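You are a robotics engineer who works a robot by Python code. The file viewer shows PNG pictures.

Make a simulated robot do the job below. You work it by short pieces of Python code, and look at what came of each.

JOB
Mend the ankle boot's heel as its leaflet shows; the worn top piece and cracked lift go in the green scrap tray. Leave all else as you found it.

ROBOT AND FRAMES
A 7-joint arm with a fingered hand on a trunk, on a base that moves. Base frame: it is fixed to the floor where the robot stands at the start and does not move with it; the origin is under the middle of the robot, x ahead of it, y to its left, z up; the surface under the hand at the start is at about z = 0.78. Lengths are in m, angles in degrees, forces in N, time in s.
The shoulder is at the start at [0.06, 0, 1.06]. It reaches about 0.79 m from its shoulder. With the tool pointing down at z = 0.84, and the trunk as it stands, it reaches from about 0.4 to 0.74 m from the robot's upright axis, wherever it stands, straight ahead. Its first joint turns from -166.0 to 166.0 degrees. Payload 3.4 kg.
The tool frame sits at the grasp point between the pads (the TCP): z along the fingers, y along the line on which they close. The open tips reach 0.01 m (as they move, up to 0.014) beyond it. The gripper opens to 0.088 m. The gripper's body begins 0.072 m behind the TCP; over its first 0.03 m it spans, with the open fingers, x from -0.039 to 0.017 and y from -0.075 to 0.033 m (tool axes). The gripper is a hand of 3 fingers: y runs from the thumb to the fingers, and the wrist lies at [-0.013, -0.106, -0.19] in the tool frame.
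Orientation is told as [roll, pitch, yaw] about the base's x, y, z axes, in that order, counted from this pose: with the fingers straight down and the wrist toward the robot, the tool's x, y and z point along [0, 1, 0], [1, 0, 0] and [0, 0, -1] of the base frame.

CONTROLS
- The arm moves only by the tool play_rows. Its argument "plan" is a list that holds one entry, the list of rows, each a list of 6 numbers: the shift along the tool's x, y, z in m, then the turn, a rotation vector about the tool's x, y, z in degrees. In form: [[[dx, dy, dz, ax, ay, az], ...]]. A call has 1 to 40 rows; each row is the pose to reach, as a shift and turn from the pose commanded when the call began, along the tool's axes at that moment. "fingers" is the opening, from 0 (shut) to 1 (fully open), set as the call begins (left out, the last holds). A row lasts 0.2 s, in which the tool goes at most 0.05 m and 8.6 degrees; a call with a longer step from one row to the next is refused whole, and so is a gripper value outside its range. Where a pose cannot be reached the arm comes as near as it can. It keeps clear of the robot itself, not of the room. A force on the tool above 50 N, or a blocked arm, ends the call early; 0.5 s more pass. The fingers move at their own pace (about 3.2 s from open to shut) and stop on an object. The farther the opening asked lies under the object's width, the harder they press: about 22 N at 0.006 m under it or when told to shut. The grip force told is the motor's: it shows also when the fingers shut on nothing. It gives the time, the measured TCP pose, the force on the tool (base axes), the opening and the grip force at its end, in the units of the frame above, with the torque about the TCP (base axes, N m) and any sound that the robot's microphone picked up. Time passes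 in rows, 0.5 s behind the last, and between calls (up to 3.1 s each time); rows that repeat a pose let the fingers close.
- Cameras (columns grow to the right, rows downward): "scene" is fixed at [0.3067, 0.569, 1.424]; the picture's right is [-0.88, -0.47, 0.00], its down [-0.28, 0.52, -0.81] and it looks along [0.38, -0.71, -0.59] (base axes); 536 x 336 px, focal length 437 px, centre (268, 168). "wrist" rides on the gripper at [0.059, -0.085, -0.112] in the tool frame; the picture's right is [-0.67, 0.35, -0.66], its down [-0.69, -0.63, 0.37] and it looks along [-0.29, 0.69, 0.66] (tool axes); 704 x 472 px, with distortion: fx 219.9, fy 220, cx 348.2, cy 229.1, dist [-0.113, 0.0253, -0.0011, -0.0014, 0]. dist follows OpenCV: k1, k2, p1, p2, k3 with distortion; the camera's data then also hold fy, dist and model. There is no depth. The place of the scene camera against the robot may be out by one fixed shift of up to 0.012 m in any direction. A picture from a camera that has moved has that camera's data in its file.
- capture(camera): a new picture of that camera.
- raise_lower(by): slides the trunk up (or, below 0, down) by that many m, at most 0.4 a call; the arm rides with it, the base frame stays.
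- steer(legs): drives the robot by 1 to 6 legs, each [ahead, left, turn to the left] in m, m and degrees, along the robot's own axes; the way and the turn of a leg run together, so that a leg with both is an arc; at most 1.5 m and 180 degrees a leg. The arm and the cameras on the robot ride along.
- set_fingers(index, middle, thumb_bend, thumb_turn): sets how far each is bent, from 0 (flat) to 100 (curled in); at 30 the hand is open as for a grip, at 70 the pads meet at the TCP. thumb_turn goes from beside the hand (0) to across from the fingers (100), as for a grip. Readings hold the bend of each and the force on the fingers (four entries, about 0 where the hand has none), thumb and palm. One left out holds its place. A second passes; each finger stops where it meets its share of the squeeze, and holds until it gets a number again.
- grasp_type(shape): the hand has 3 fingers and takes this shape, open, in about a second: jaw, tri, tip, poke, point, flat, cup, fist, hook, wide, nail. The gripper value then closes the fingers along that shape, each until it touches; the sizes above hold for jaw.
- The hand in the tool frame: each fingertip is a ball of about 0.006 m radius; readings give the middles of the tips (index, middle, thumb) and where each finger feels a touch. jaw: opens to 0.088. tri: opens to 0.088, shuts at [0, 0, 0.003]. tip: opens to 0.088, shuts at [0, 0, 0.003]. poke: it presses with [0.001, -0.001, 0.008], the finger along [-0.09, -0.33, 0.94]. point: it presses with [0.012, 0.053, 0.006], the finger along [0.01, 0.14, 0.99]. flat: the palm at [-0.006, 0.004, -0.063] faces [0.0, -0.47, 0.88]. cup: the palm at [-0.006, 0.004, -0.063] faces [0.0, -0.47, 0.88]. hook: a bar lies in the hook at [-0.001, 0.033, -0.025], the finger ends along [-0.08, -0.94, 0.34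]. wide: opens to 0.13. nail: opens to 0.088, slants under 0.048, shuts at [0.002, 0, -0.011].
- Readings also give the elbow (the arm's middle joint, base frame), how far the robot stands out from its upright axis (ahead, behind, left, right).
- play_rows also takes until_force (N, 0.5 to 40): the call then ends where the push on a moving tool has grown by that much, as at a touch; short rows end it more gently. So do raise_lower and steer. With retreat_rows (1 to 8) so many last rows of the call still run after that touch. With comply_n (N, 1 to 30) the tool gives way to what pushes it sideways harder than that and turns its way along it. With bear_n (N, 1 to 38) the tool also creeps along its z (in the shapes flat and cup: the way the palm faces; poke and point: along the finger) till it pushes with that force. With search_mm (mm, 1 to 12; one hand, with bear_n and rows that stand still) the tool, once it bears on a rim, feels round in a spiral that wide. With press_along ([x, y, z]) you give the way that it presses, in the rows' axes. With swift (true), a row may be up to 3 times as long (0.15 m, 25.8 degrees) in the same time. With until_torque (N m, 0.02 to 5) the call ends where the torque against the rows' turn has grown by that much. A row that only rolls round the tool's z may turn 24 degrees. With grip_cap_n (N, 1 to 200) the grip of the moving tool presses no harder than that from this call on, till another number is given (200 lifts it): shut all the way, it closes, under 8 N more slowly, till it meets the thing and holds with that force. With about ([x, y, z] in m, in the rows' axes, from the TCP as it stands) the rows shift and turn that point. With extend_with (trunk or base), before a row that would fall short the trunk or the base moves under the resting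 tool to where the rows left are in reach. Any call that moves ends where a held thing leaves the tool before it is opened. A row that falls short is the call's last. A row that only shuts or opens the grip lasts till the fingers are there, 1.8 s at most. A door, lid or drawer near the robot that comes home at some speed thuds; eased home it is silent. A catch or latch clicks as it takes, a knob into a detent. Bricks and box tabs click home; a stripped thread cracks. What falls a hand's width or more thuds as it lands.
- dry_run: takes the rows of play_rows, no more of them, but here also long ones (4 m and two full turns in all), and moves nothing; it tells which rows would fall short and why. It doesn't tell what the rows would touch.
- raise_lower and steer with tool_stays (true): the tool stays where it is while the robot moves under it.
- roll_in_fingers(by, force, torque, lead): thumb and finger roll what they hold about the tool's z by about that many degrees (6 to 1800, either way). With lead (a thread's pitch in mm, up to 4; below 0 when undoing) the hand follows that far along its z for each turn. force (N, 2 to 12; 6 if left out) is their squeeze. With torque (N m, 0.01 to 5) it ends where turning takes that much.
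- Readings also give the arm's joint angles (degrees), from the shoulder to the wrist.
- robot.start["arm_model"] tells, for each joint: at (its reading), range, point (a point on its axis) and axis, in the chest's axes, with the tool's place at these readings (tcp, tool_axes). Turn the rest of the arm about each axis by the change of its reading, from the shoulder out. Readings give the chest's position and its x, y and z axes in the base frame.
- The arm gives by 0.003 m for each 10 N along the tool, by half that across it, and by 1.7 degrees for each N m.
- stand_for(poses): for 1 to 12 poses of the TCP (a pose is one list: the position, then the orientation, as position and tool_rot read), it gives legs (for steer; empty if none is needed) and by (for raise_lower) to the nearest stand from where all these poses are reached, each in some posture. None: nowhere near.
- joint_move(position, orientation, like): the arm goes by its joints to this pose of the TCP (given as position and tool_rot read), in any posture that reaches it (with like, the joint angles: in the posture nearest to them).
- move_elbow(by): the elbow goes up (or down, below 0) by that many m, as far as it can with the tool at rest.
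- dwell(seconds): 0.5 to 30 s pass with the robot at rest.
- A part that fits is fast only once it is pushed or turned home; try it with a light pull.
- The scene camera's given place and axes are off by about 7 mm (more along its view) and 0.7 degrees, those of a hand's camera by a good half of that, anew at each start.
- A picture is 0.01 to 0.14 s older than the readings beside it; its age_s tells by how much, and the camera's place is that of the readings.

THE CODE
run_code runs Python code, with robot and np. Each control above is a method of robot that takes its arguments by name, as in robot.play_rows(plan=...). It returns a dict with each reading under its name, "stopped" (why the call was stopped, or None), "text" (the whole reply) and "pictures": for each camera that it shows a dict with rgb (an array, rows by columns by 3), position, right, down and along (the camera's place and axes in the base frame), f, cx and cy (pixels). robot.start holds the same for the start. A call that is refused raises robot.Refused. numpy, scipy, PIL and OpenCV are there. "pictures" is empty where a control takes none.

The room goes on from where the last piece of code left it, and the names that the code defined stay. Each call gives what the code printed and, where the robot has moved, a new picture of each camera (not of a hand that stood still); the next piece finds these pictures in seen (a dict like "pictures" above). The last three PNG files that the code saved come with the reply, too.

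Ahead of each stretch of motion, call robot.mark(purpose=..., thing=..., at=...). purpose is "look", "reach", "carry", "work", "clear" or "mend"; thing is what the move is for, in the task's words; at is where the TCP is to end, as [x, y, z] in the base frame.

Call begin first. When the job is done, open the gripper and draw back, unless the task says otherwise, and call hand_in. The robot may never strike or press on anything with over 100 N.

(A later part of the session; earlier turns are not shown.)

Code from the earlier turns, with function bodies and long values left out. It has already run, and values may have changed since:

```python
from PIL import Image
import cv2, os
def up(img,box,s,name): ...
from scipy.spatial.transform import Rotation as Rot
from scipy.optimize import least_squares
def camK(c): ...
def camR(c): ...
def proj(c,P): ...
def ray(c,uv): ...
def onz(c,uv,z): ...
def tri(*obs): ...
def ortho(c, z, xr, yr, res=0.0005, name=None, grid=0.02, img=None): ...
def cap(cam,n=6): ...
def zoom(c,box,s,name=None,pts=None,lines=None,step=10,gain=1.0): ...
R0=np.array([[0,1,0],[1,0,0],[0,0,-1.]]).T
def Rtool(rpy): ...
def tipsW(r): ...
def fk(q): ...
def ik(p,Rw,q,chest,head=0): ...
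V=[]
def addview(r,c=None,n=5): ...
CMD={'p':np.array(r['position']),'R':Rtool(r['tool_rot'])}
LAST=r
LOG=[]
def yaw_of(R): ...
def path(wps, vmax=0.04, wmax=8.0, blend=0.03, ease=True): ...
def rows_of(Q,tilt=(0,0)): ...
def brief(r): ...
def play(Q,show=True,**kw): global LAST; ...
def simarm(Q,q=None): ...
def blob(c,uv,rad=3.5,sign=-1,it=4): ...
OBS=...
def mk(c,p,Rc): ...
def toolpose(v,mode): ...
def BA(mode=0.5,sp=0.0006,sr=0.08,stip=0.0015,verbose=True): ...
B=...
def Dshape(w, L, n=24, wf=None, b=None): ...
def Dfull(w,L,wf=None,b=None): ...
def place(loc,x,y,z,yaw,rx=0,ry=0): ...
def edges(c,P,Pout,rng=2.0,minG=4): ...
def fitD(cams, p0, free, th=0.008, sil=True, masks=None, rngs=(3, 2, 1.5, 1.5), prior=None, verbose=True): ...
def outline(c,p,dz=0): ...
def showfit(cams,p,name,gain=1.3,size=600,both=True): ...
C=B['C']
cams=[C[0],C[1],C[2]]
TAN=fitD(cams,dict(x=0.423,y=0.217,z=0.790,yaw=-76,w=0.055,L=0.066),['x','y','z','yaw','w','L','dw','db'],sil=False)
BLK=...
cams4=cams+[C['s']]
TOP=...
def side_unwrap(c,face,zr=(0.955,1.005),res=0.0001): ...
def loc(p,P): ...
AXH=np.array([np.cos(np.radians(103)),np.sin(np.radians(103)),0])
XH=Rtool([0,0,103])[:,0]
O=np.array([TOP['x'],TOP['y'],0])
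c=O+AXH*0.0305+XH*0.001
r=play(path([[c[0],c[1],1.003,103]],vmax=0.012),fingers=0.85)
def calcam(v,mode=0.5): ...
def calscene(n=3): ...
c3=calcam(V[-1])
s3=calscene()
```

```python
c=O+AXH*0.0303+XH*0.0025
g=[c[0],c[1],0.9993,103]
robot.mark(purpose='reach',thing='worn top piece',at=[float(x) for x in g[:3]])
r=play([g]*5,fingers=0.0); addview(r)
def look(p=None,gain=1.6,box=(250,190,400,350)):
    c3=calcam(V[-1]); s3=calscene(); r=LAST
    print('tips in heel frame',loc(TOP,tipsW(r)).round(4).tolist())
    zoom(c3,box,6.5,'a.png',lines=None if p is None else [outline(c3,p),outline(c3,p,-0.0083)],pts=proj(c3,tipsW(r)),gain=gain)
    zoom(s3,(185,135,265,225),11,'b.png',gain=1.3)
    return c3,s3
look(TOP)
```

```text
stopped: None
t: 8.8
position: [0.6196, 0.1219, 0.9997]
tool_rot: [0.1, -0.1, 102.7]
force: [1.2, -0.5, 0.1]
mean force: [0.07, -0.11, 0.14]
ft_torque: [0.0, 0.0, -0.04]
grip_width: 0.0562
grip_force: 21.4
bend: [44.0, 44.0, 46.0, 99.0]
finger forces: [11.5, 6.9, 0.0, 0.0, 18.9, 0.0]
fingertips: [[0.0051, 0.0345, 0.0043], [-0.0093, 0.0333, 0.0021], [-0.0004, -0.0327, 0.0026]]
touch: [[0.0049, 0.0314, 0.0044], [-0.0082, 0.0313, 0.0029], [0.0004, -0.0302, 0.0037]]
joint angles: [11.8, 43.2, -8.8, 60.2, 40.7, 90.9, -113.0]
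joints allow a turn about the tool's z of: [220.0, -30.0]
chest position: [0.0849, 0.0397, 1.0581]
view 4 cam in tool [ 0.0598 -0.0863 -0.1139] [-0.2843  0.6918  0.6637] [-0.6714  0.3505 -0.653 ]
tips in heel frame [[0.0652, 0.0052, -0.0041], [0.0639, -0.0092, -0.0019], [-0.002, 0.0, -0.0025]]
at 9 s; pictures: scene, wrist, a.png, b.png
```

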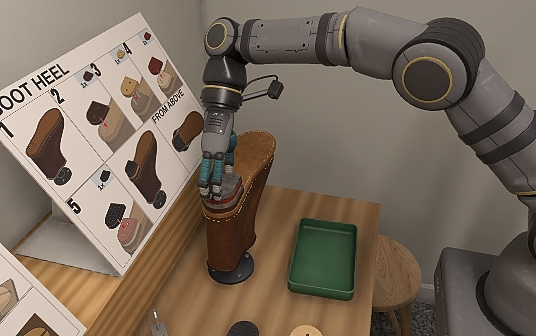

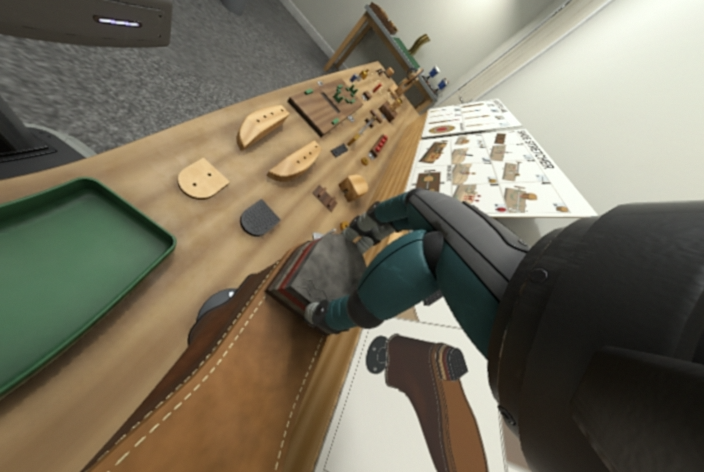

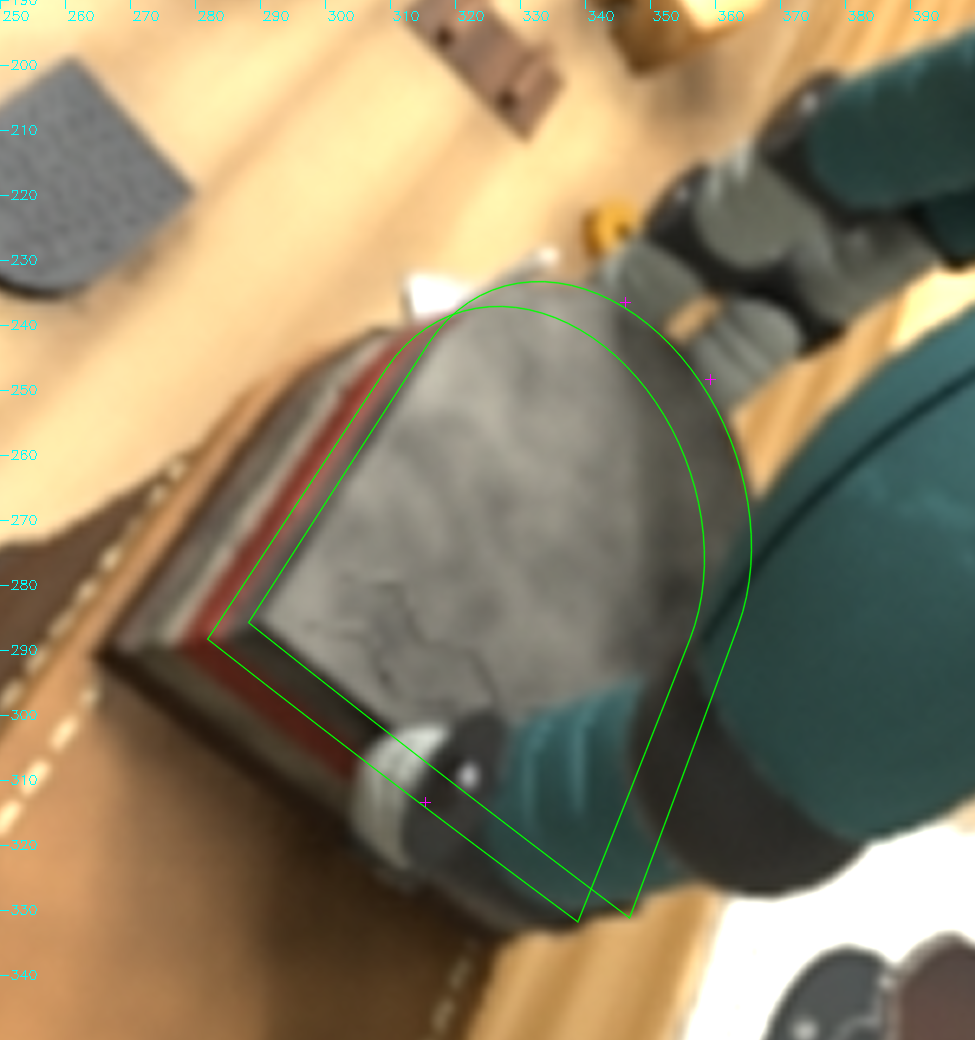

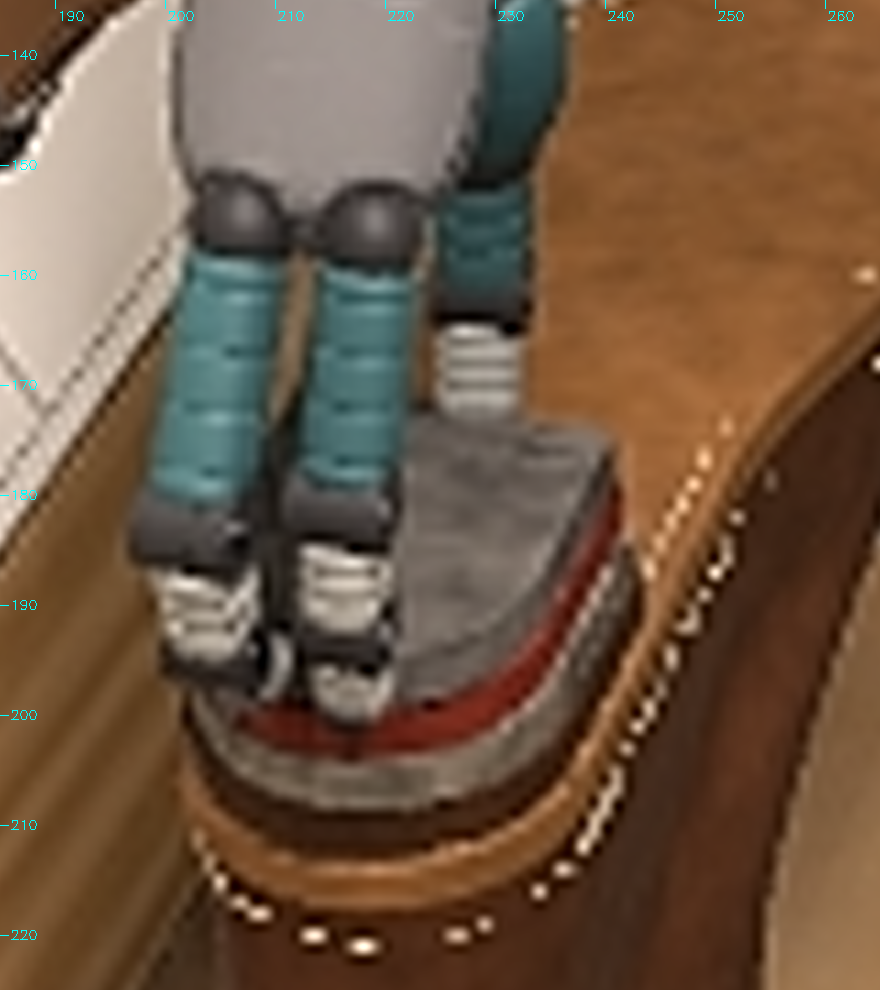

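```python
G_TOP=np.array(g)
robot.mark(purpose='work',thing='worn top piece',at=[float(g[0]),float(g[1]),float(g[2]+0.025)])
dz=[0.001,0.002,0.0035,0.005,0.0065,0.008,0.010,0.013,0.017,0.021,0.025]
r=play([[g[0],g[1],g[2]+d,103] for d in dz]); addview(r); look(dict(TOP,z=TOP['z']+0.025))
```

```text
stopped: stopped in row 10: the held thing left the tool; the commanded pose is now the measured one
t: 11.1
position: [0.6199, 0.1209, 1.0181]
tool_rot: [0.1, -0.1, 102.7]
force: [0.7, 0.2, 0.2]
ft_torque: [0.01, -0.03, 0.0]
grip_width: 0.0187
grip_force: 0.0
bend: [62.0, 59.0, 63.0, 100.0]
finger forces: [0.0, 0.0, 0.1, 0.0, 0.0, 0.1]
fingertips: [[0.0057, 0.0148, 0.0025], [-0.0085, 0.0176, 0.0028], [0.0002, -0.0117, 0.0017]]
joint angles: [12.1, 42.7, -8.6, 57.5, 40.6, 93.3, -111.1]
joints allow a turn about the tool's z of: [220.0, -20.0]
chest position: [0.0847, 0.0398, 1.0581]
heard: pop
stopped in row 10: the held thing left the tool; the commanded pose is now the measured one
view 5 cam in tool [ 0.0585 -0.0856 -0.113 ] [-0.2857  0.6933  0.6617] [-0.6707  0.3485 -0.6548]
tips in heel frame [[0.0444, 0.0058, 0.0161], [0.0472, -0.0084, 0.0158], [0.0179, 0.0004, 0.0168]]
at 12 s; pictures: scene, wrist, a.png, b.png
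```

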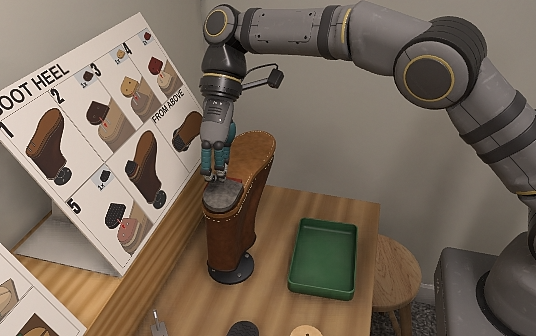

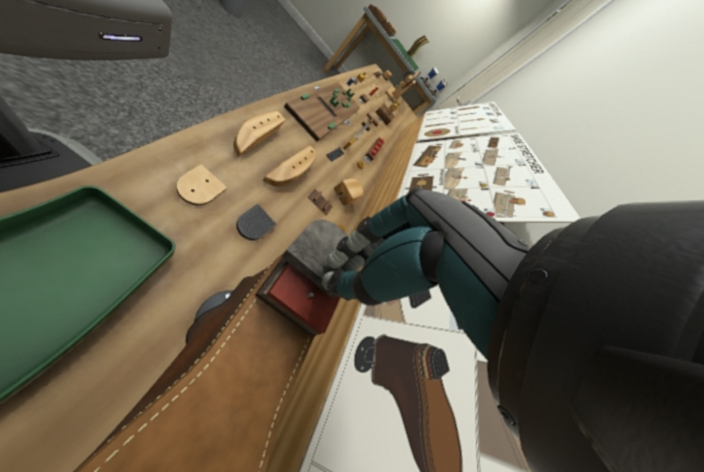

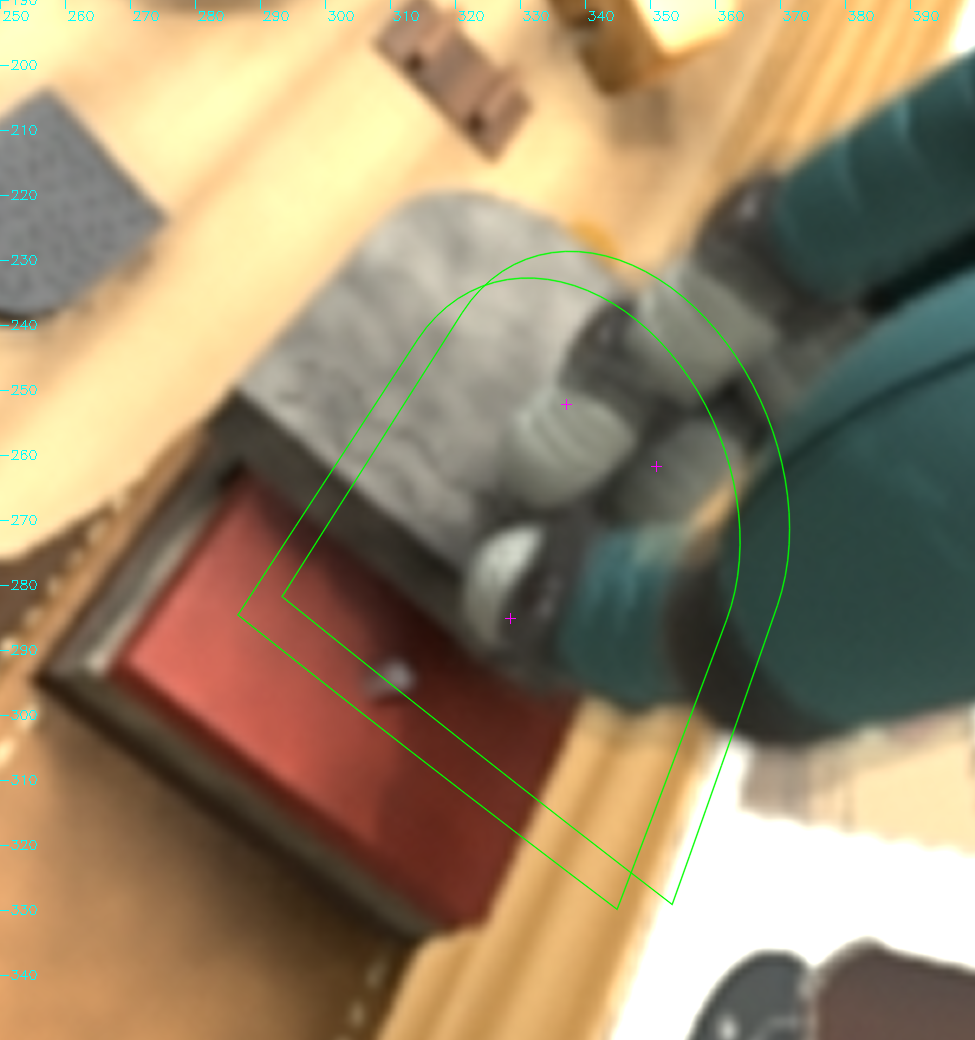

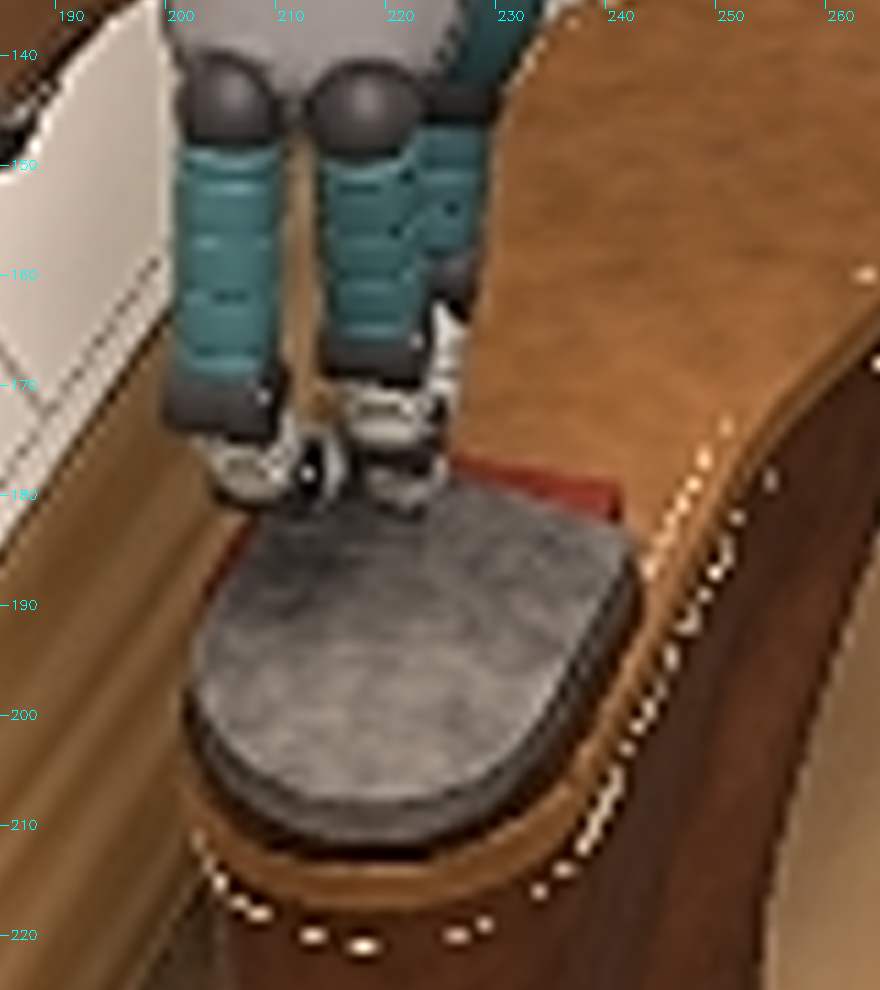

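```python
def resync(r=None):
    r=LAST if r is None else r
    CMD['p']=np.array(r['position']); CMD['R']=Rtool(r['tool_rot'])
resync()
for q,rr in LOG: print(q,np.array(rr['position'])-q[:3],rr['tool_rot'])
c5=calcam(V[5]); s5=calscene()
w2=cap('wrist',2); print(np.abs(w2['fl']/w2['fl'].mean()-c5['fl']/c5['fl'].mean())[215:290,280:360].max())
print(tri((c5,(286,249.5)),(s5,(242.8,184.5))))
pc=tri((c5,(286,249.5)),(s5,(242.8,184.5)))[0]
p0=dict(x=pc[0]+0.025*0.99,y=pc[1]+0.025*0.13,z=pc[2]+0.002,yaw=98,w=0.05,L=0.0615,rx=-5,ry=10)
LOOSE=fitD([c5,s5],p0,['x','y','z','yaw','rx','ry'],sil=False,rngs=(4,3,2,1.5,1.2),masks=[lambda uv,l:((uv[:,0]<320)|((uv[:,1]<234)&(uv[:,0]<344))),lambda uv,l:~((uv[:,1]<183)&(uv[:,0]<228))])
showfit([c5,s5],LOOSE,'a.png',size=800,gain=1.5); print(loc(TOP,[LOOSE['x'],LOOSE['y'],LOOSE['z']]))
for z in (0.9915,0.995,0.996,0.997): print(z,loc(TOP,onz(c5,(311,294),z)),loc(TOP,onz(c5,(307.5,296),z)))
```

```text
[  0.6198   0.1236   1.05   103.    ] [ 0.0015 -0.0002  0.0003] [0.1, -0.1, 102.8]
[  0.6189   0.1216   1.003  103.    ] [0.0022 0.0008 0.0001] [0.1, -0.1, 102.7]
[  0.6175   0.121    0.9993 103.    ] [0.0021 0.0009 0.0004] [0.1, -0.1, 102.7]
[  0.6175   0.121    1.0243 103.    ] [ 0.0024 -0.0001 -0.0062] [0.1, -0.1, 102.7]
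0.33297706
(array([0.5857, 0.1101, 1.0004]), [array([-1.7, -0.9]), array([-0.8, -0.2])])
{'dw': 0.0, 'db': 0.0, 'rx': -13.7519, 'ry': 10.1531, 'th': 0.008, 'x': 0.6107, 'y': 0.1136, 'z': 1.0068, 'yaw': 98.8696, 'w': 0.05, 'L': 0.0615} rms 0.52 75
[0.0245 0.0107 0.0072]
0.9915 [ 0.0175 -0.0021 -0.0081] [ 0.0145 -0.0004 -0.0081]
0.995 [ 0.0157 -0.0006 -0.0046] [ 0.0128  0.0011 -0.0046]
0.996 [ 0.0152 -0.0002 -0.0036] [ 0.0123  0.0015 -0.0036]
0.997 [ 0.0147  0.0003 -0.0026] [ 0.0118  0.0019 -0.0026]
at 12 s; pictures: a.png
```

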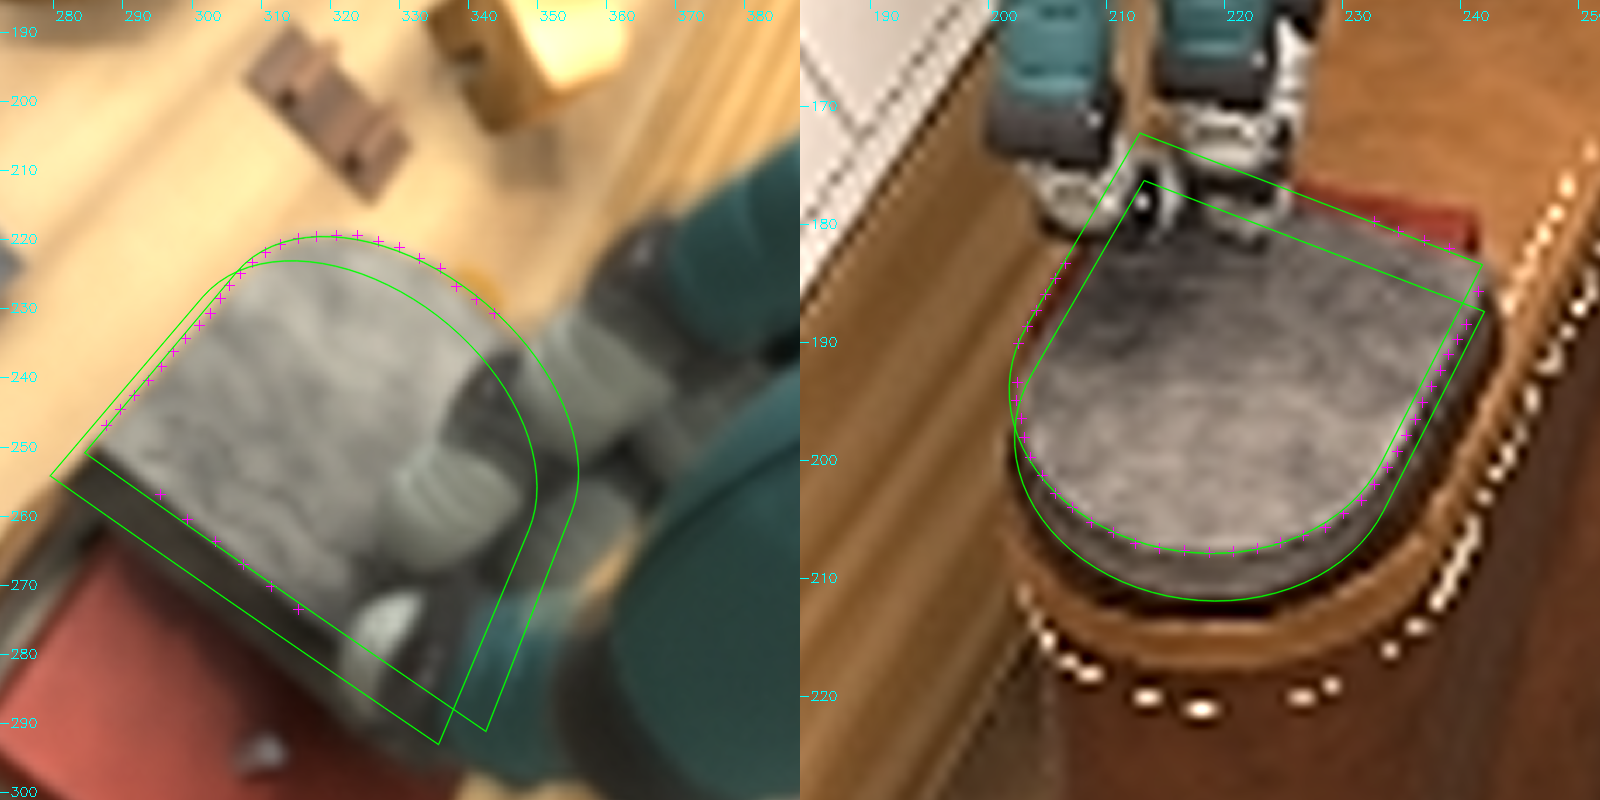

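```python
DZ=-0.003
B['ct']=B['ct']+[0,0,-DZ]
for k in B['C']: B['C'][k]['position']=B['C'][k]['position']+[0,0,DZ]
for p in (TOP,TAN,BLK,LOOSE): p['z']+=DZ
v=dict(V[5]); w=cap('wrist',6); v.update(w); c5=calcam(v); s5=calscene()
print(w['position'],V[5]['position'])
LOOSE=fitD([c5,s5],{k:x for k,x in LOOSE.items() if k!='E'},['x','y','z','yaw','rx','ry'],sil=False,rngs=(3,2,1.5,1.2),masks=[lambda uv,l:((uv[:,0]<320)|((uv[:,1]<234)&(uv[:,0]<344))),lambda uv,l:~((uv[:,1]<183)&(uv[:,0]<228))])
showfit([c5,s5],LOOSE,'a.png',size=800,gain=1.5); print(loc(TOP,[LOOSE['x'],LOOSE['y'],LOOSE['z']]))
def playT(T,show=True,**kw):
    global LAST
    rows=[[float(x) for x in np.r_[CMD['R'].T@(p-CMD['p']),np.degrees(Rot.from_matrix(CMD['R'].T@R).as_rotvec())]] for p,R in T]
    if kw.pop('dry',False): return robot.dry_run(plan=[rows])['text']
    r=robot.play_rows(plan=[rows],**kw); LAST=r
    CMD['p'],CMD['R']=np.array(T[-1][0]),np.array(T[-1][1]); LOG.append((np.r_[CMD['p'],yaw_of(CMD['R'])[2]],r))
    if show: brief(r)
    print('meas-cmd',np.array(r['position'])-CMD['p'],np.array(r['tool_rot'])-yaw_of(CMD['R']))
    if r['stopped']: resync()
    return r
def play(Q,**kw): return playT([(np.array(q[:3],float),Rtool([0,0,q[3]])) for q in Q],**kw)
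def rint(Ra,Rb,s): return Ra@Rot.from_rotvec(Rot.from_matrix(Ra.T@Rb).as_rotvec()*s).as_matrix()
def gripT(p,depth=0.001,xo=0.0015):
    Rp=Rot.from_euler('xyz',[p.get('rx',0),p.get('ry',0),p['yaw']],degrees=True).as_matrix()
    return np.array([p['x'],p['y'],p['z']])+Rp@[p['L']/2-0.0007,xo,-depth],Rp@R0
gp,gR=gripT(LOOSE); print(gp,yaw_of(gR)); print(playT([(gp,gR)],dry=True))
```

```text
[0.5819 0.0244 1.1311] [0.5819 0.0244 1.1311]
{'dw': 0.0, 'db': 0.0, 'rx': -14.205, 'ry': 10.0245, 'th': 0.008, 'x': 0.6108, 'y': 0.1135, 'z': 1.0037, 'yaw': 99.0151, 'w': 0.05, 'L': 0.0615} rms 0.5 74
[0.0245 0.0107 0.0072]
[0.605  0.1423 0.9972] [-14.205   10.0245  99.0151]
every row is in reach
fingertips at the last pose, as now bent (base frame): [[0.6, 0.147, 0.991], [0.612, 0.154, 0.994], [0.606, 0.134, 0.995]]
at 12 s; pictures: scene, wrist, a.png
```

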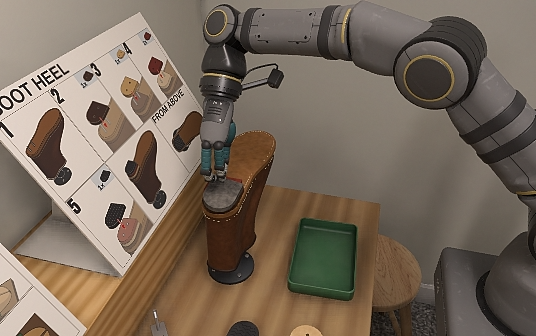

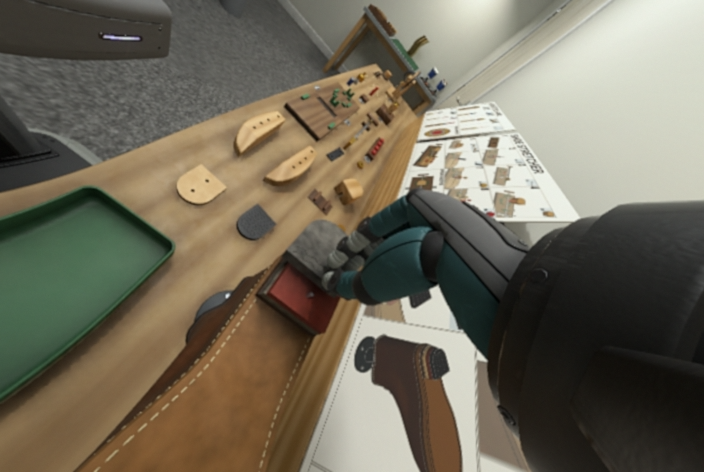

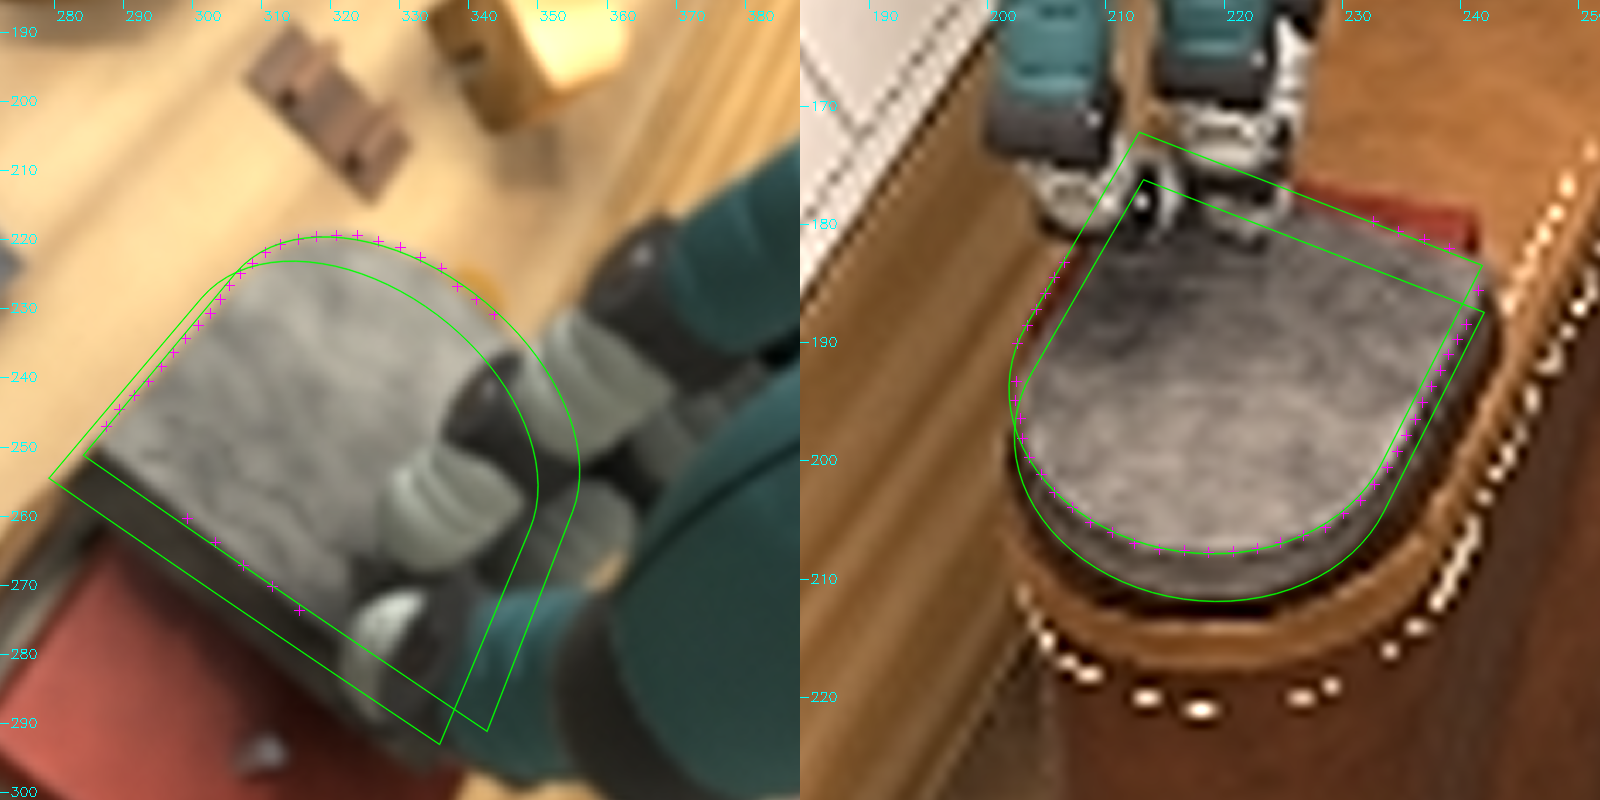

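```python
robot.mark(purpose='mend',thing='worn top piece',at=[float(x) for x in gp])
p0=CMD['p'].copy(); Ra=CMD['R'].copy(); p1=gp-gR[:,2]*0.02
T=[]
for s in np.linspace(0,1,11)[1:]:
    u=s*s*(3-2*s); T.append((p0+(p1-p0)*u+np.array([0,0,0.006*np.sin(np.pi*s**0.6)]),rint(Ra,gR,u)))
r=playT(T,fingers=0.88); addview(r); c6=calcam(V[-1]); s6=calscene()
L2=fitD([c5,c6,s6],{k:x for k,x in LOOSE.items() if k!='E'},['x','y','z','yaw','rx','ry'],sil=False,rngs=(3,2,1.5,1.2),masks=[lambda uv,l:((uv[:,0]<320)|((uv[:,1]<234)&(uv[:,0]<344))),lambda uv,l:~((uv[:,0]>298)&(uv[:,1]>295)),None])
showfit([c5,c6,s6],L2,'a.png',size=640,gain=1.5)
```

```text
stopped: None
t: 14.1
position: [0.5997, 0.1447, 1.0169]
tool_rot: [-14.0, 10.3, 99.1]
force: [-0.2, 0.6, 0.9]
ft_torque: [-0.01, 0.03, 0.03]
grip_width: 0.0775
grip_force: 0.1
bend: [36.0, 35.0, 33.0, 98.0]
finger forces: [0.1, 0.1, 0.0, 0.0, 0.0, 0.0]
fingertips: [[0.0048, 0.044, 0.0028], [-0.0089, 0.0438, 0.0026], [0.0, -0.0454, 0.003]]
joint angles: [3.4, 22.2, -9.5, 87.0, 35.2, 67.0, -116.8]
joints allow a turn about the tool's z of: [70.0, -90.0]
chest position: [0.0845, 0.0399, 1.0581]
meas-cmd [ 0.0001 -0.0002  0.0006] [0.205  0.2755 0.0849]
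view 6 cam in tool [ 0.0602 -0.0843 -0.1128] [-0.285   0.6956  0.6596] [-0.6691  0.3483 -0.6565]
{'dw': 0.0, 'db': 0.0, 'rx': -9.9158, 'ry': 9.5499, 'th': 0.008, 'x': 0.6109, 'y': 0.1141, 'z': 1.0028, 'yaw': 97.9381, 'w': 0.05, 'L': 0.0615} rms 0.47 102
at 14 s; pictures: scene, wrist, a.png
```

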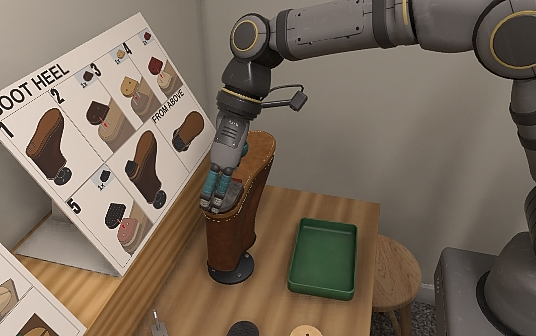

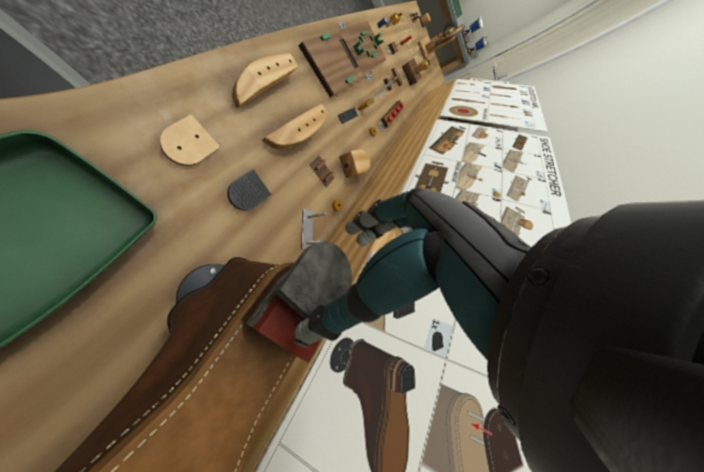

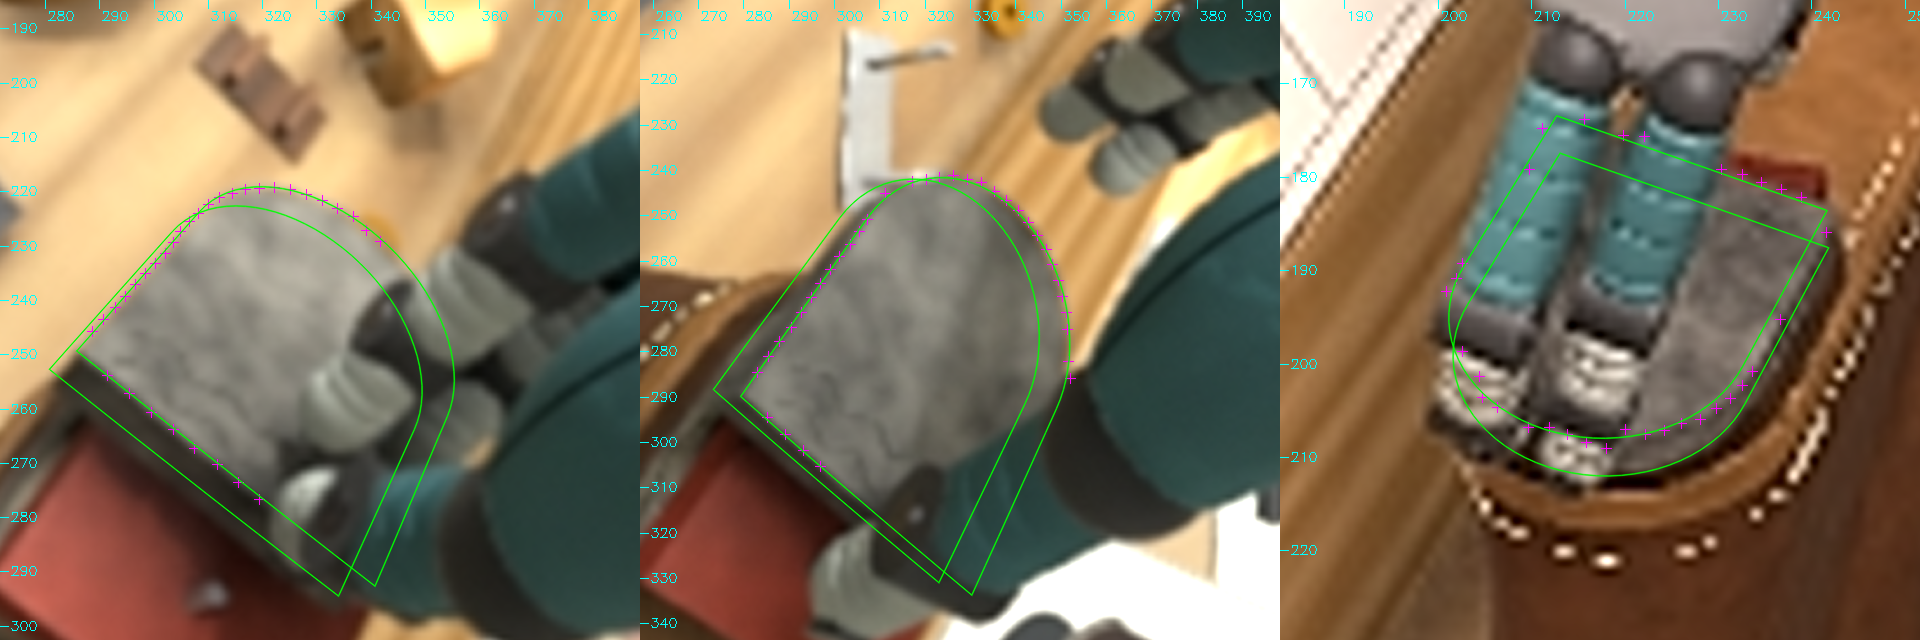

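```python
L2['rx']=-11.5
gp,gR=gripT(L2,depth=0.0015); p0=CMD['p'].copy(); Ra=CMD['R'].copy()
robot.mark(purpose='mend',thing='worn top piece',at=[float(x) for x in gp])
gp=gp-[0,0,0.0004]
r=playT([(p0+(gp-p0)*s,rint(Ra,gR,s)) for s in (0.2,0.5,0.8,1)],fingers=0.84,show=False)
print(r['force'],r['finger forces'])
r=playT([(gp,gR)]*4,fingers=0.5,grip_cap_n=10); addview(r); look(L2)
```

```text
meas-cmd [-0.0015 -0.0008 -0.0003] [-0.3     0.3501  0.1619]
[-0.3, 0.2, -0.5] [0.0, 0.0, 0.1, 0.0, 0.1, 0.0]
stopped: None
t: 17.5
position: [0.6045, 0.1418, 0.9951]
tool_rot: [-11.8, 9.9, 98.1]
force: [-0.1, -0.1, 0.2]
mean force: [-0.23, -0.08, 0.07]
ft_torque: [0.0, -0.02, 0.01]
grip_width: 0.0577
grip_force: 10.4
bend: [46.0, 45.0, 43.0, 99.0]
finger forces: [5.8, 2.7, 0.0, 0.0, 8.8, 0.0]
fingertips: [[0.0055, 0.0317, 0.0028], [-0.0088, 0.0331, 0.0032], [0.0, -0.0355, 0.0029]]
touch: [[0.004, 0.0291, 0.0029], [-0.0093, 0.0291, 0.003], [0.0007, -0.0317, 0.0026]]
joint angles: [4.1, 26.1, -9.4, 85.2, 35.8, 66.9, -116.0]
joints allow a turn about the tool's z of: [70.0, -90.0]
chest position: [0.0846, 0.0399, 1.0581]
meas-cmd [-0.0012 -0.0012 -0.0006] [-0.3     0.3501  0.1619]
view 7 cam in tool [ 0.0584 -0.0853 -0.1137] [-0.2837  0.6952  0.6605] [-0.6719  0.3473 -0.6541]
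tips in heel frame [[0.0843, 0.0127, -0.0107], [0.0849, -0.0015, -0.0085], [0.0181, 0.0129, 0.0019]]
at 18 s; pictures: scene, wrist, a.png, b.png
```

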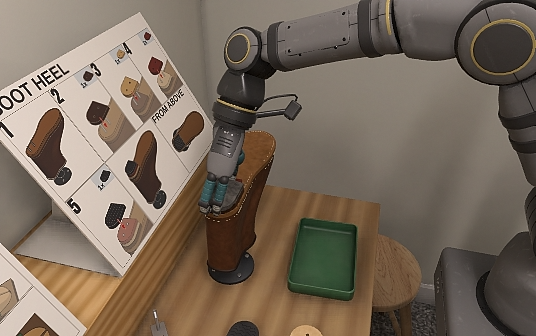

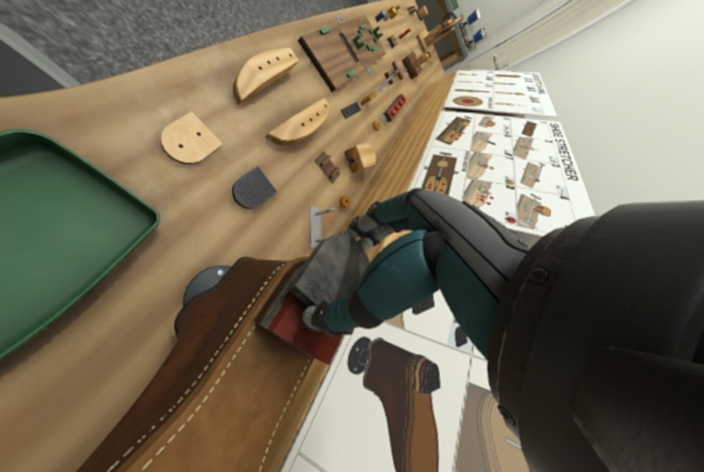

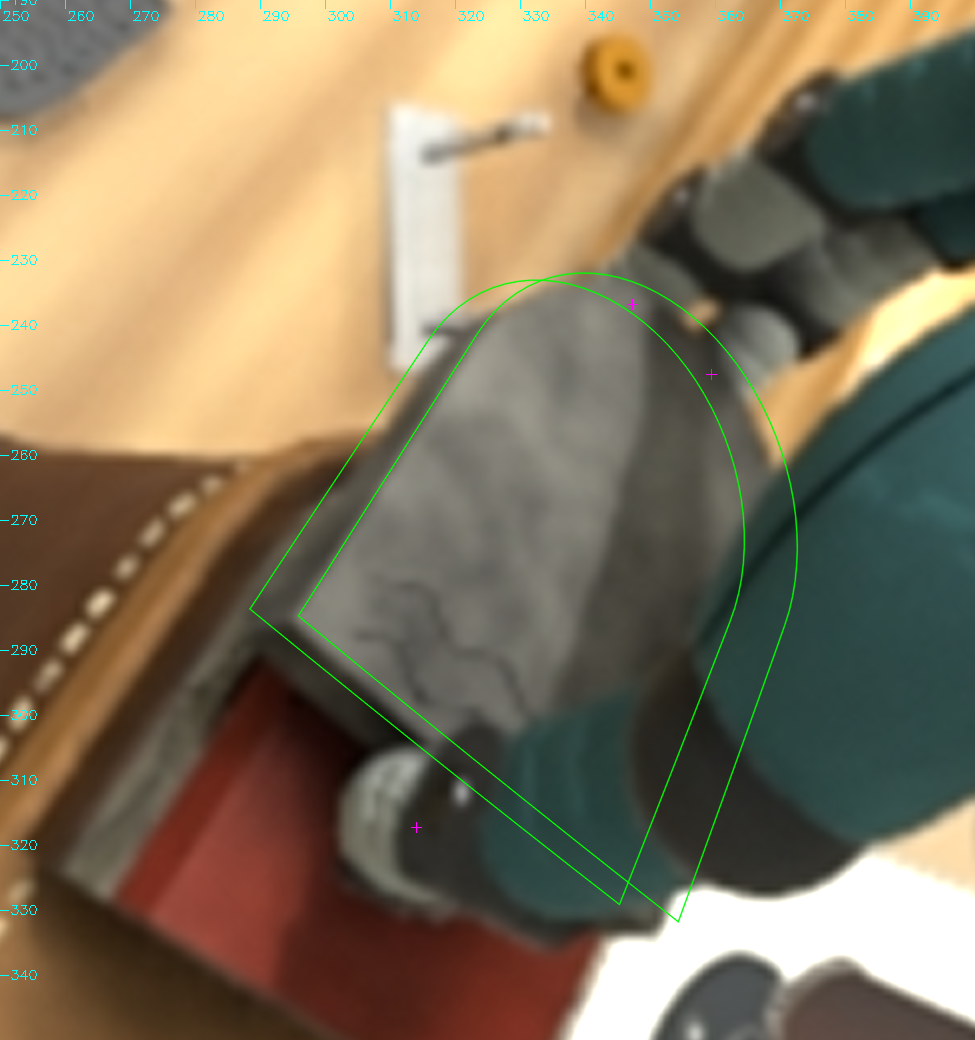

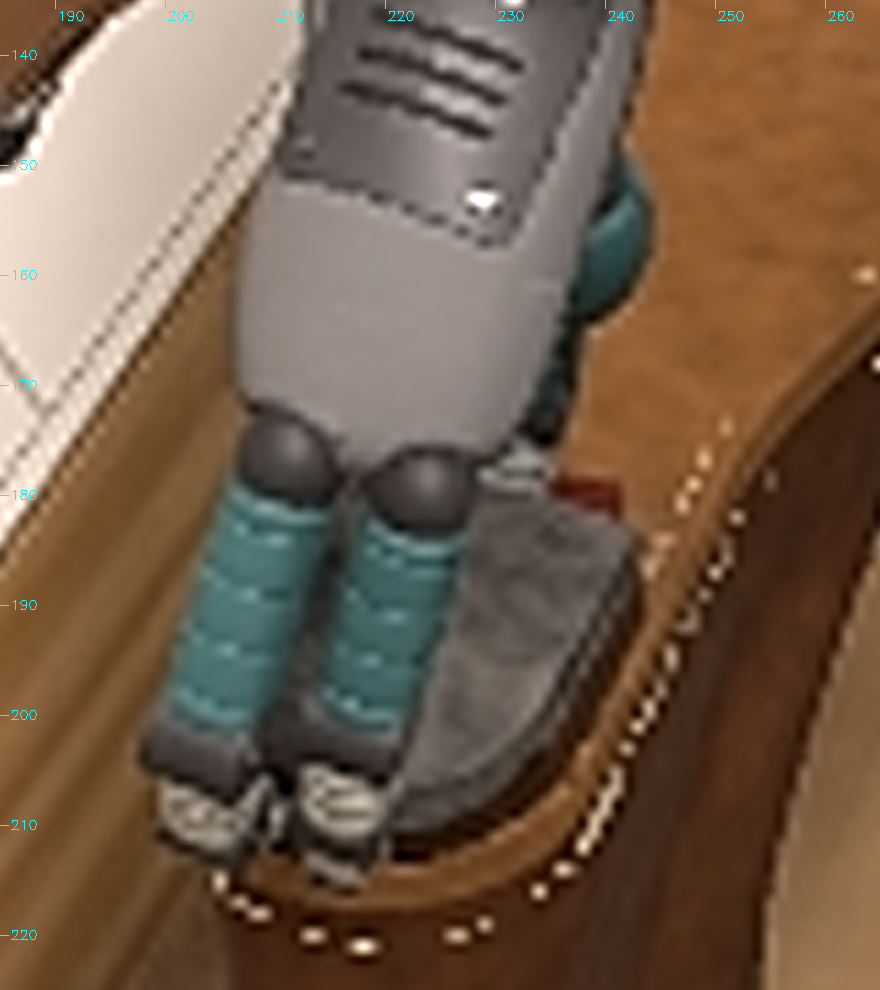

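```python
C=B['C']
ims=[ortho(c,0.803,(0.37,0.58),(-0.12,0.13),0.0004,None,0.02) for c in (C[0],C[1],C['s'])]
Image.fromarray(np.hstack(ims)).save('a.png')
ims=[ortho(c,0.783,(0.37,0.58),(-0.12,0.13),0.0004,None,0.02) for c in (C[0],C[1],C['s'])]
Image.fromarray(np.hstack(ims)).save('b.png')
```

```text
at 18 s; pictures: a.png, b.png
```

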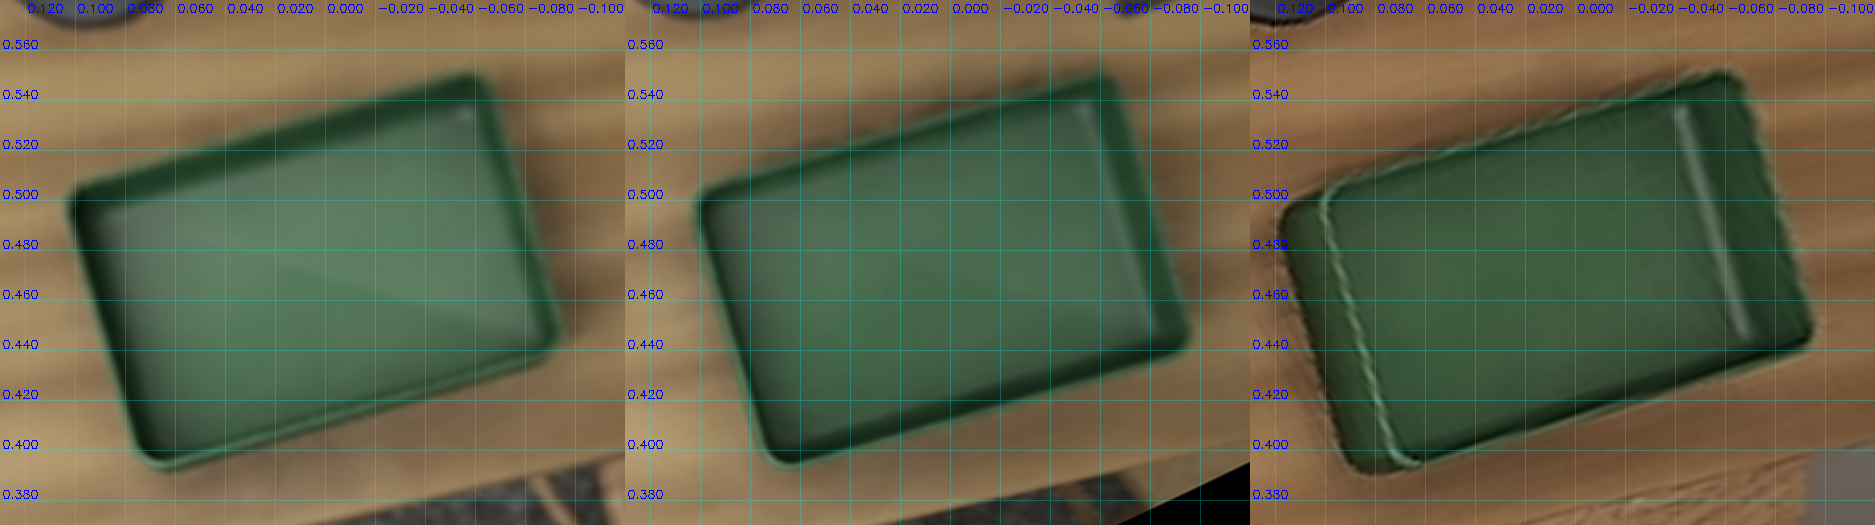

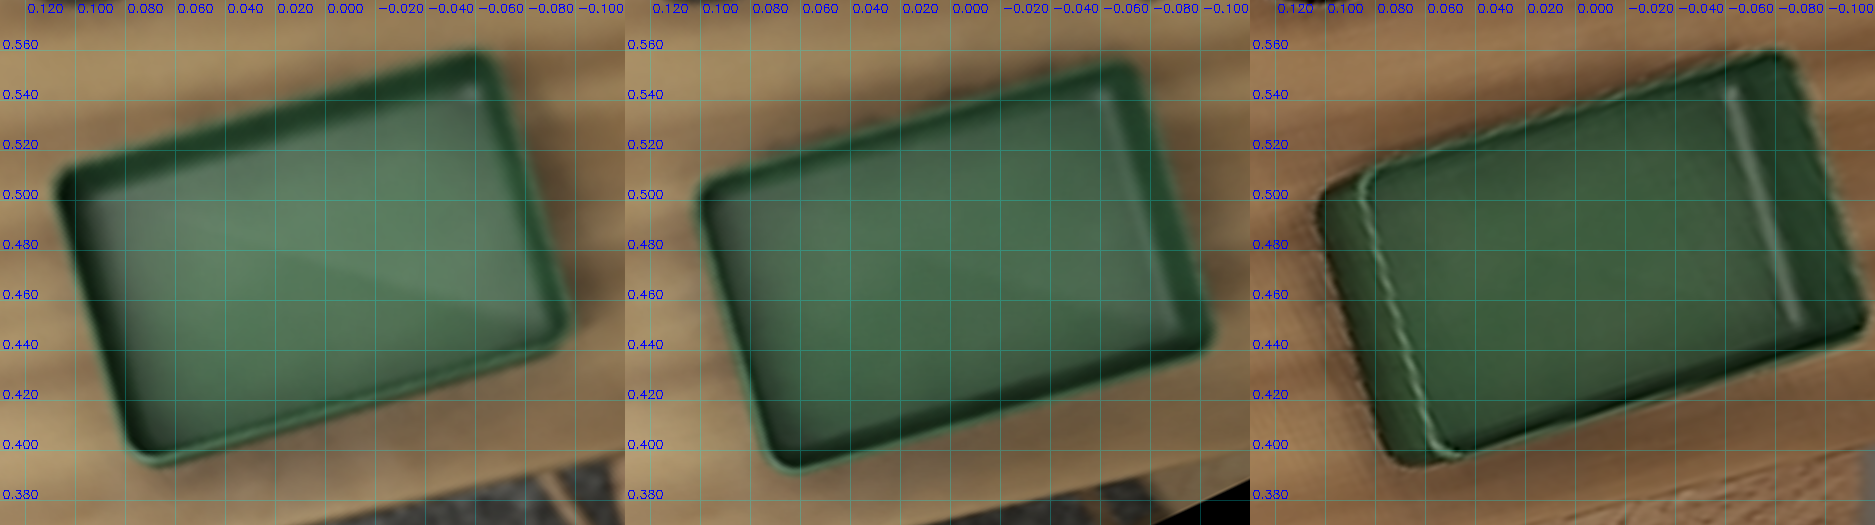

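```python
def path6(wps,vmax=0.04,wmax=8.0,blend=0.04,ease=True):
    P=[np.r_[CMD['p'],yaw_of(CMD['R'])]]+[np.array(w if len(w)==6 else [w[0],w[1],w[2],0,0,w[3]],float) for w in wps]
    pts=[P[0]]
    for i in range(1,len(P)-1):
        a,b,c=P[i-1],P[i],P[i+1]
        la=np.linalg.norm((b-a)[:3])+1e-9; lc=np.linalg.norm((c-b)[:3])+1e-9
        s=b+(a-b)*min(blend/la,0.5); e=b+(c-b)*min(blend/lc,0.5)
        for t in np.linspace(0,1,20): pts.append((1-t)**2*s+2*t*(1-t)*b+t*t*e)
    pts.append(P[-1]); pts=np.array(pts)
    d=np.diff(pts,axis=0); cost=np.maximum(np.linalg.norm(d[:,:3],axis=1)/vmax,np.linalg.norm(d[:,3:],axis=1)/wmax)+1e-9
    S=np.r_[0,np.cumsum(cost)]; T=S[-1]; n=1
    while True:
        w=np.ones(n)
        if ease:
            for k,f in enumerate([0.3,0.65]):
                if k<n: w[k]=min(w[k],f); w[n-1-k]=min(w[n-1-k],f)
        if w.sum()>=T: break
        n+=1
    s=np.cumsum(w)/w.sum()*T
    Q=np.stack([np.interp(s,S,pts[:,k]) for k in range(6)],1)
    return [(q[:3],Rtool(q[3:])) for q in Q]
def line(d,n,R=None):
    p=CMD['p'].copy(); Ra=CMD['R'].copy(); R=Ra if R is None else R
    return [(p+np.array(d)*s,rint(Ra,R,s)) for s in np.linspace(0,1,n+1)[1:]]
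p=CMD['p']
T=path6([np.r_[p+[-0.005,0.003,0.035],yaw_of(CMD['R'])],[0.51,0.08,1.02,97],[0.49,-0.02,0.87,95],[0.49,-0.02,0.803,95]])
print(len(T),playT(T,dry=True))
robot.mark(purpose='carry',thing='worn top piece',at=[0.49,-0.02,0.792])
r=playT(T); addview(r)
```

```text
12 every row is in reach
fingertips at the last pose, as now bent (base frame): [[0.482, 0.01, 0.8], [0.496, 0.013, 0.8], [0.493, -0.057, 0.8]]
stopped: None
t: 20.6
position: [0.4891, -0.0212, 0.8035]
tool_rot: [-0.2, 0.0, 95.2]
force: [0.5, 0.4, -0.4]
ft_torque: [0.01, 0.01, 0.05]
grip_width: 0.0558
grip_force: 9.7
bend: [46.0, 45.0, 44.0, 99.0]
finger forces: [5.8, 3.1, 0.1, 0.0, 9.0, 0.0]
fingertips: [[0.0055, 0.0317, 0.0028], [-0.0088, 0.0331, 0.0032], [0.0, -0.0355, 0.0029]]
touch: [[0.004, 0.0285, 0.0025], [-0.0096, 0.0288, 0.0029], [-0.0003, -0.032, 0.0018]]
joint angles: [26.8, 43.9, -14.4, 101.9, 45.5, 66.5, -152.1]
joints allow a turn about the tool's z of: [110.0, -120.0]
chest position: [0.0845, 0.0395, 1.0583]
meas-cmd [-0.0009 -0.0012  0.0005] [-0.2  0.   0.2]
view 8 cam in tool [ 0.0594 -0.0847 -0.1129] [-0.2833  0.6948  0.661 ] [-0.6703  0.3495 -0.6547]
at 21 s; pictures: scene, wrist
```

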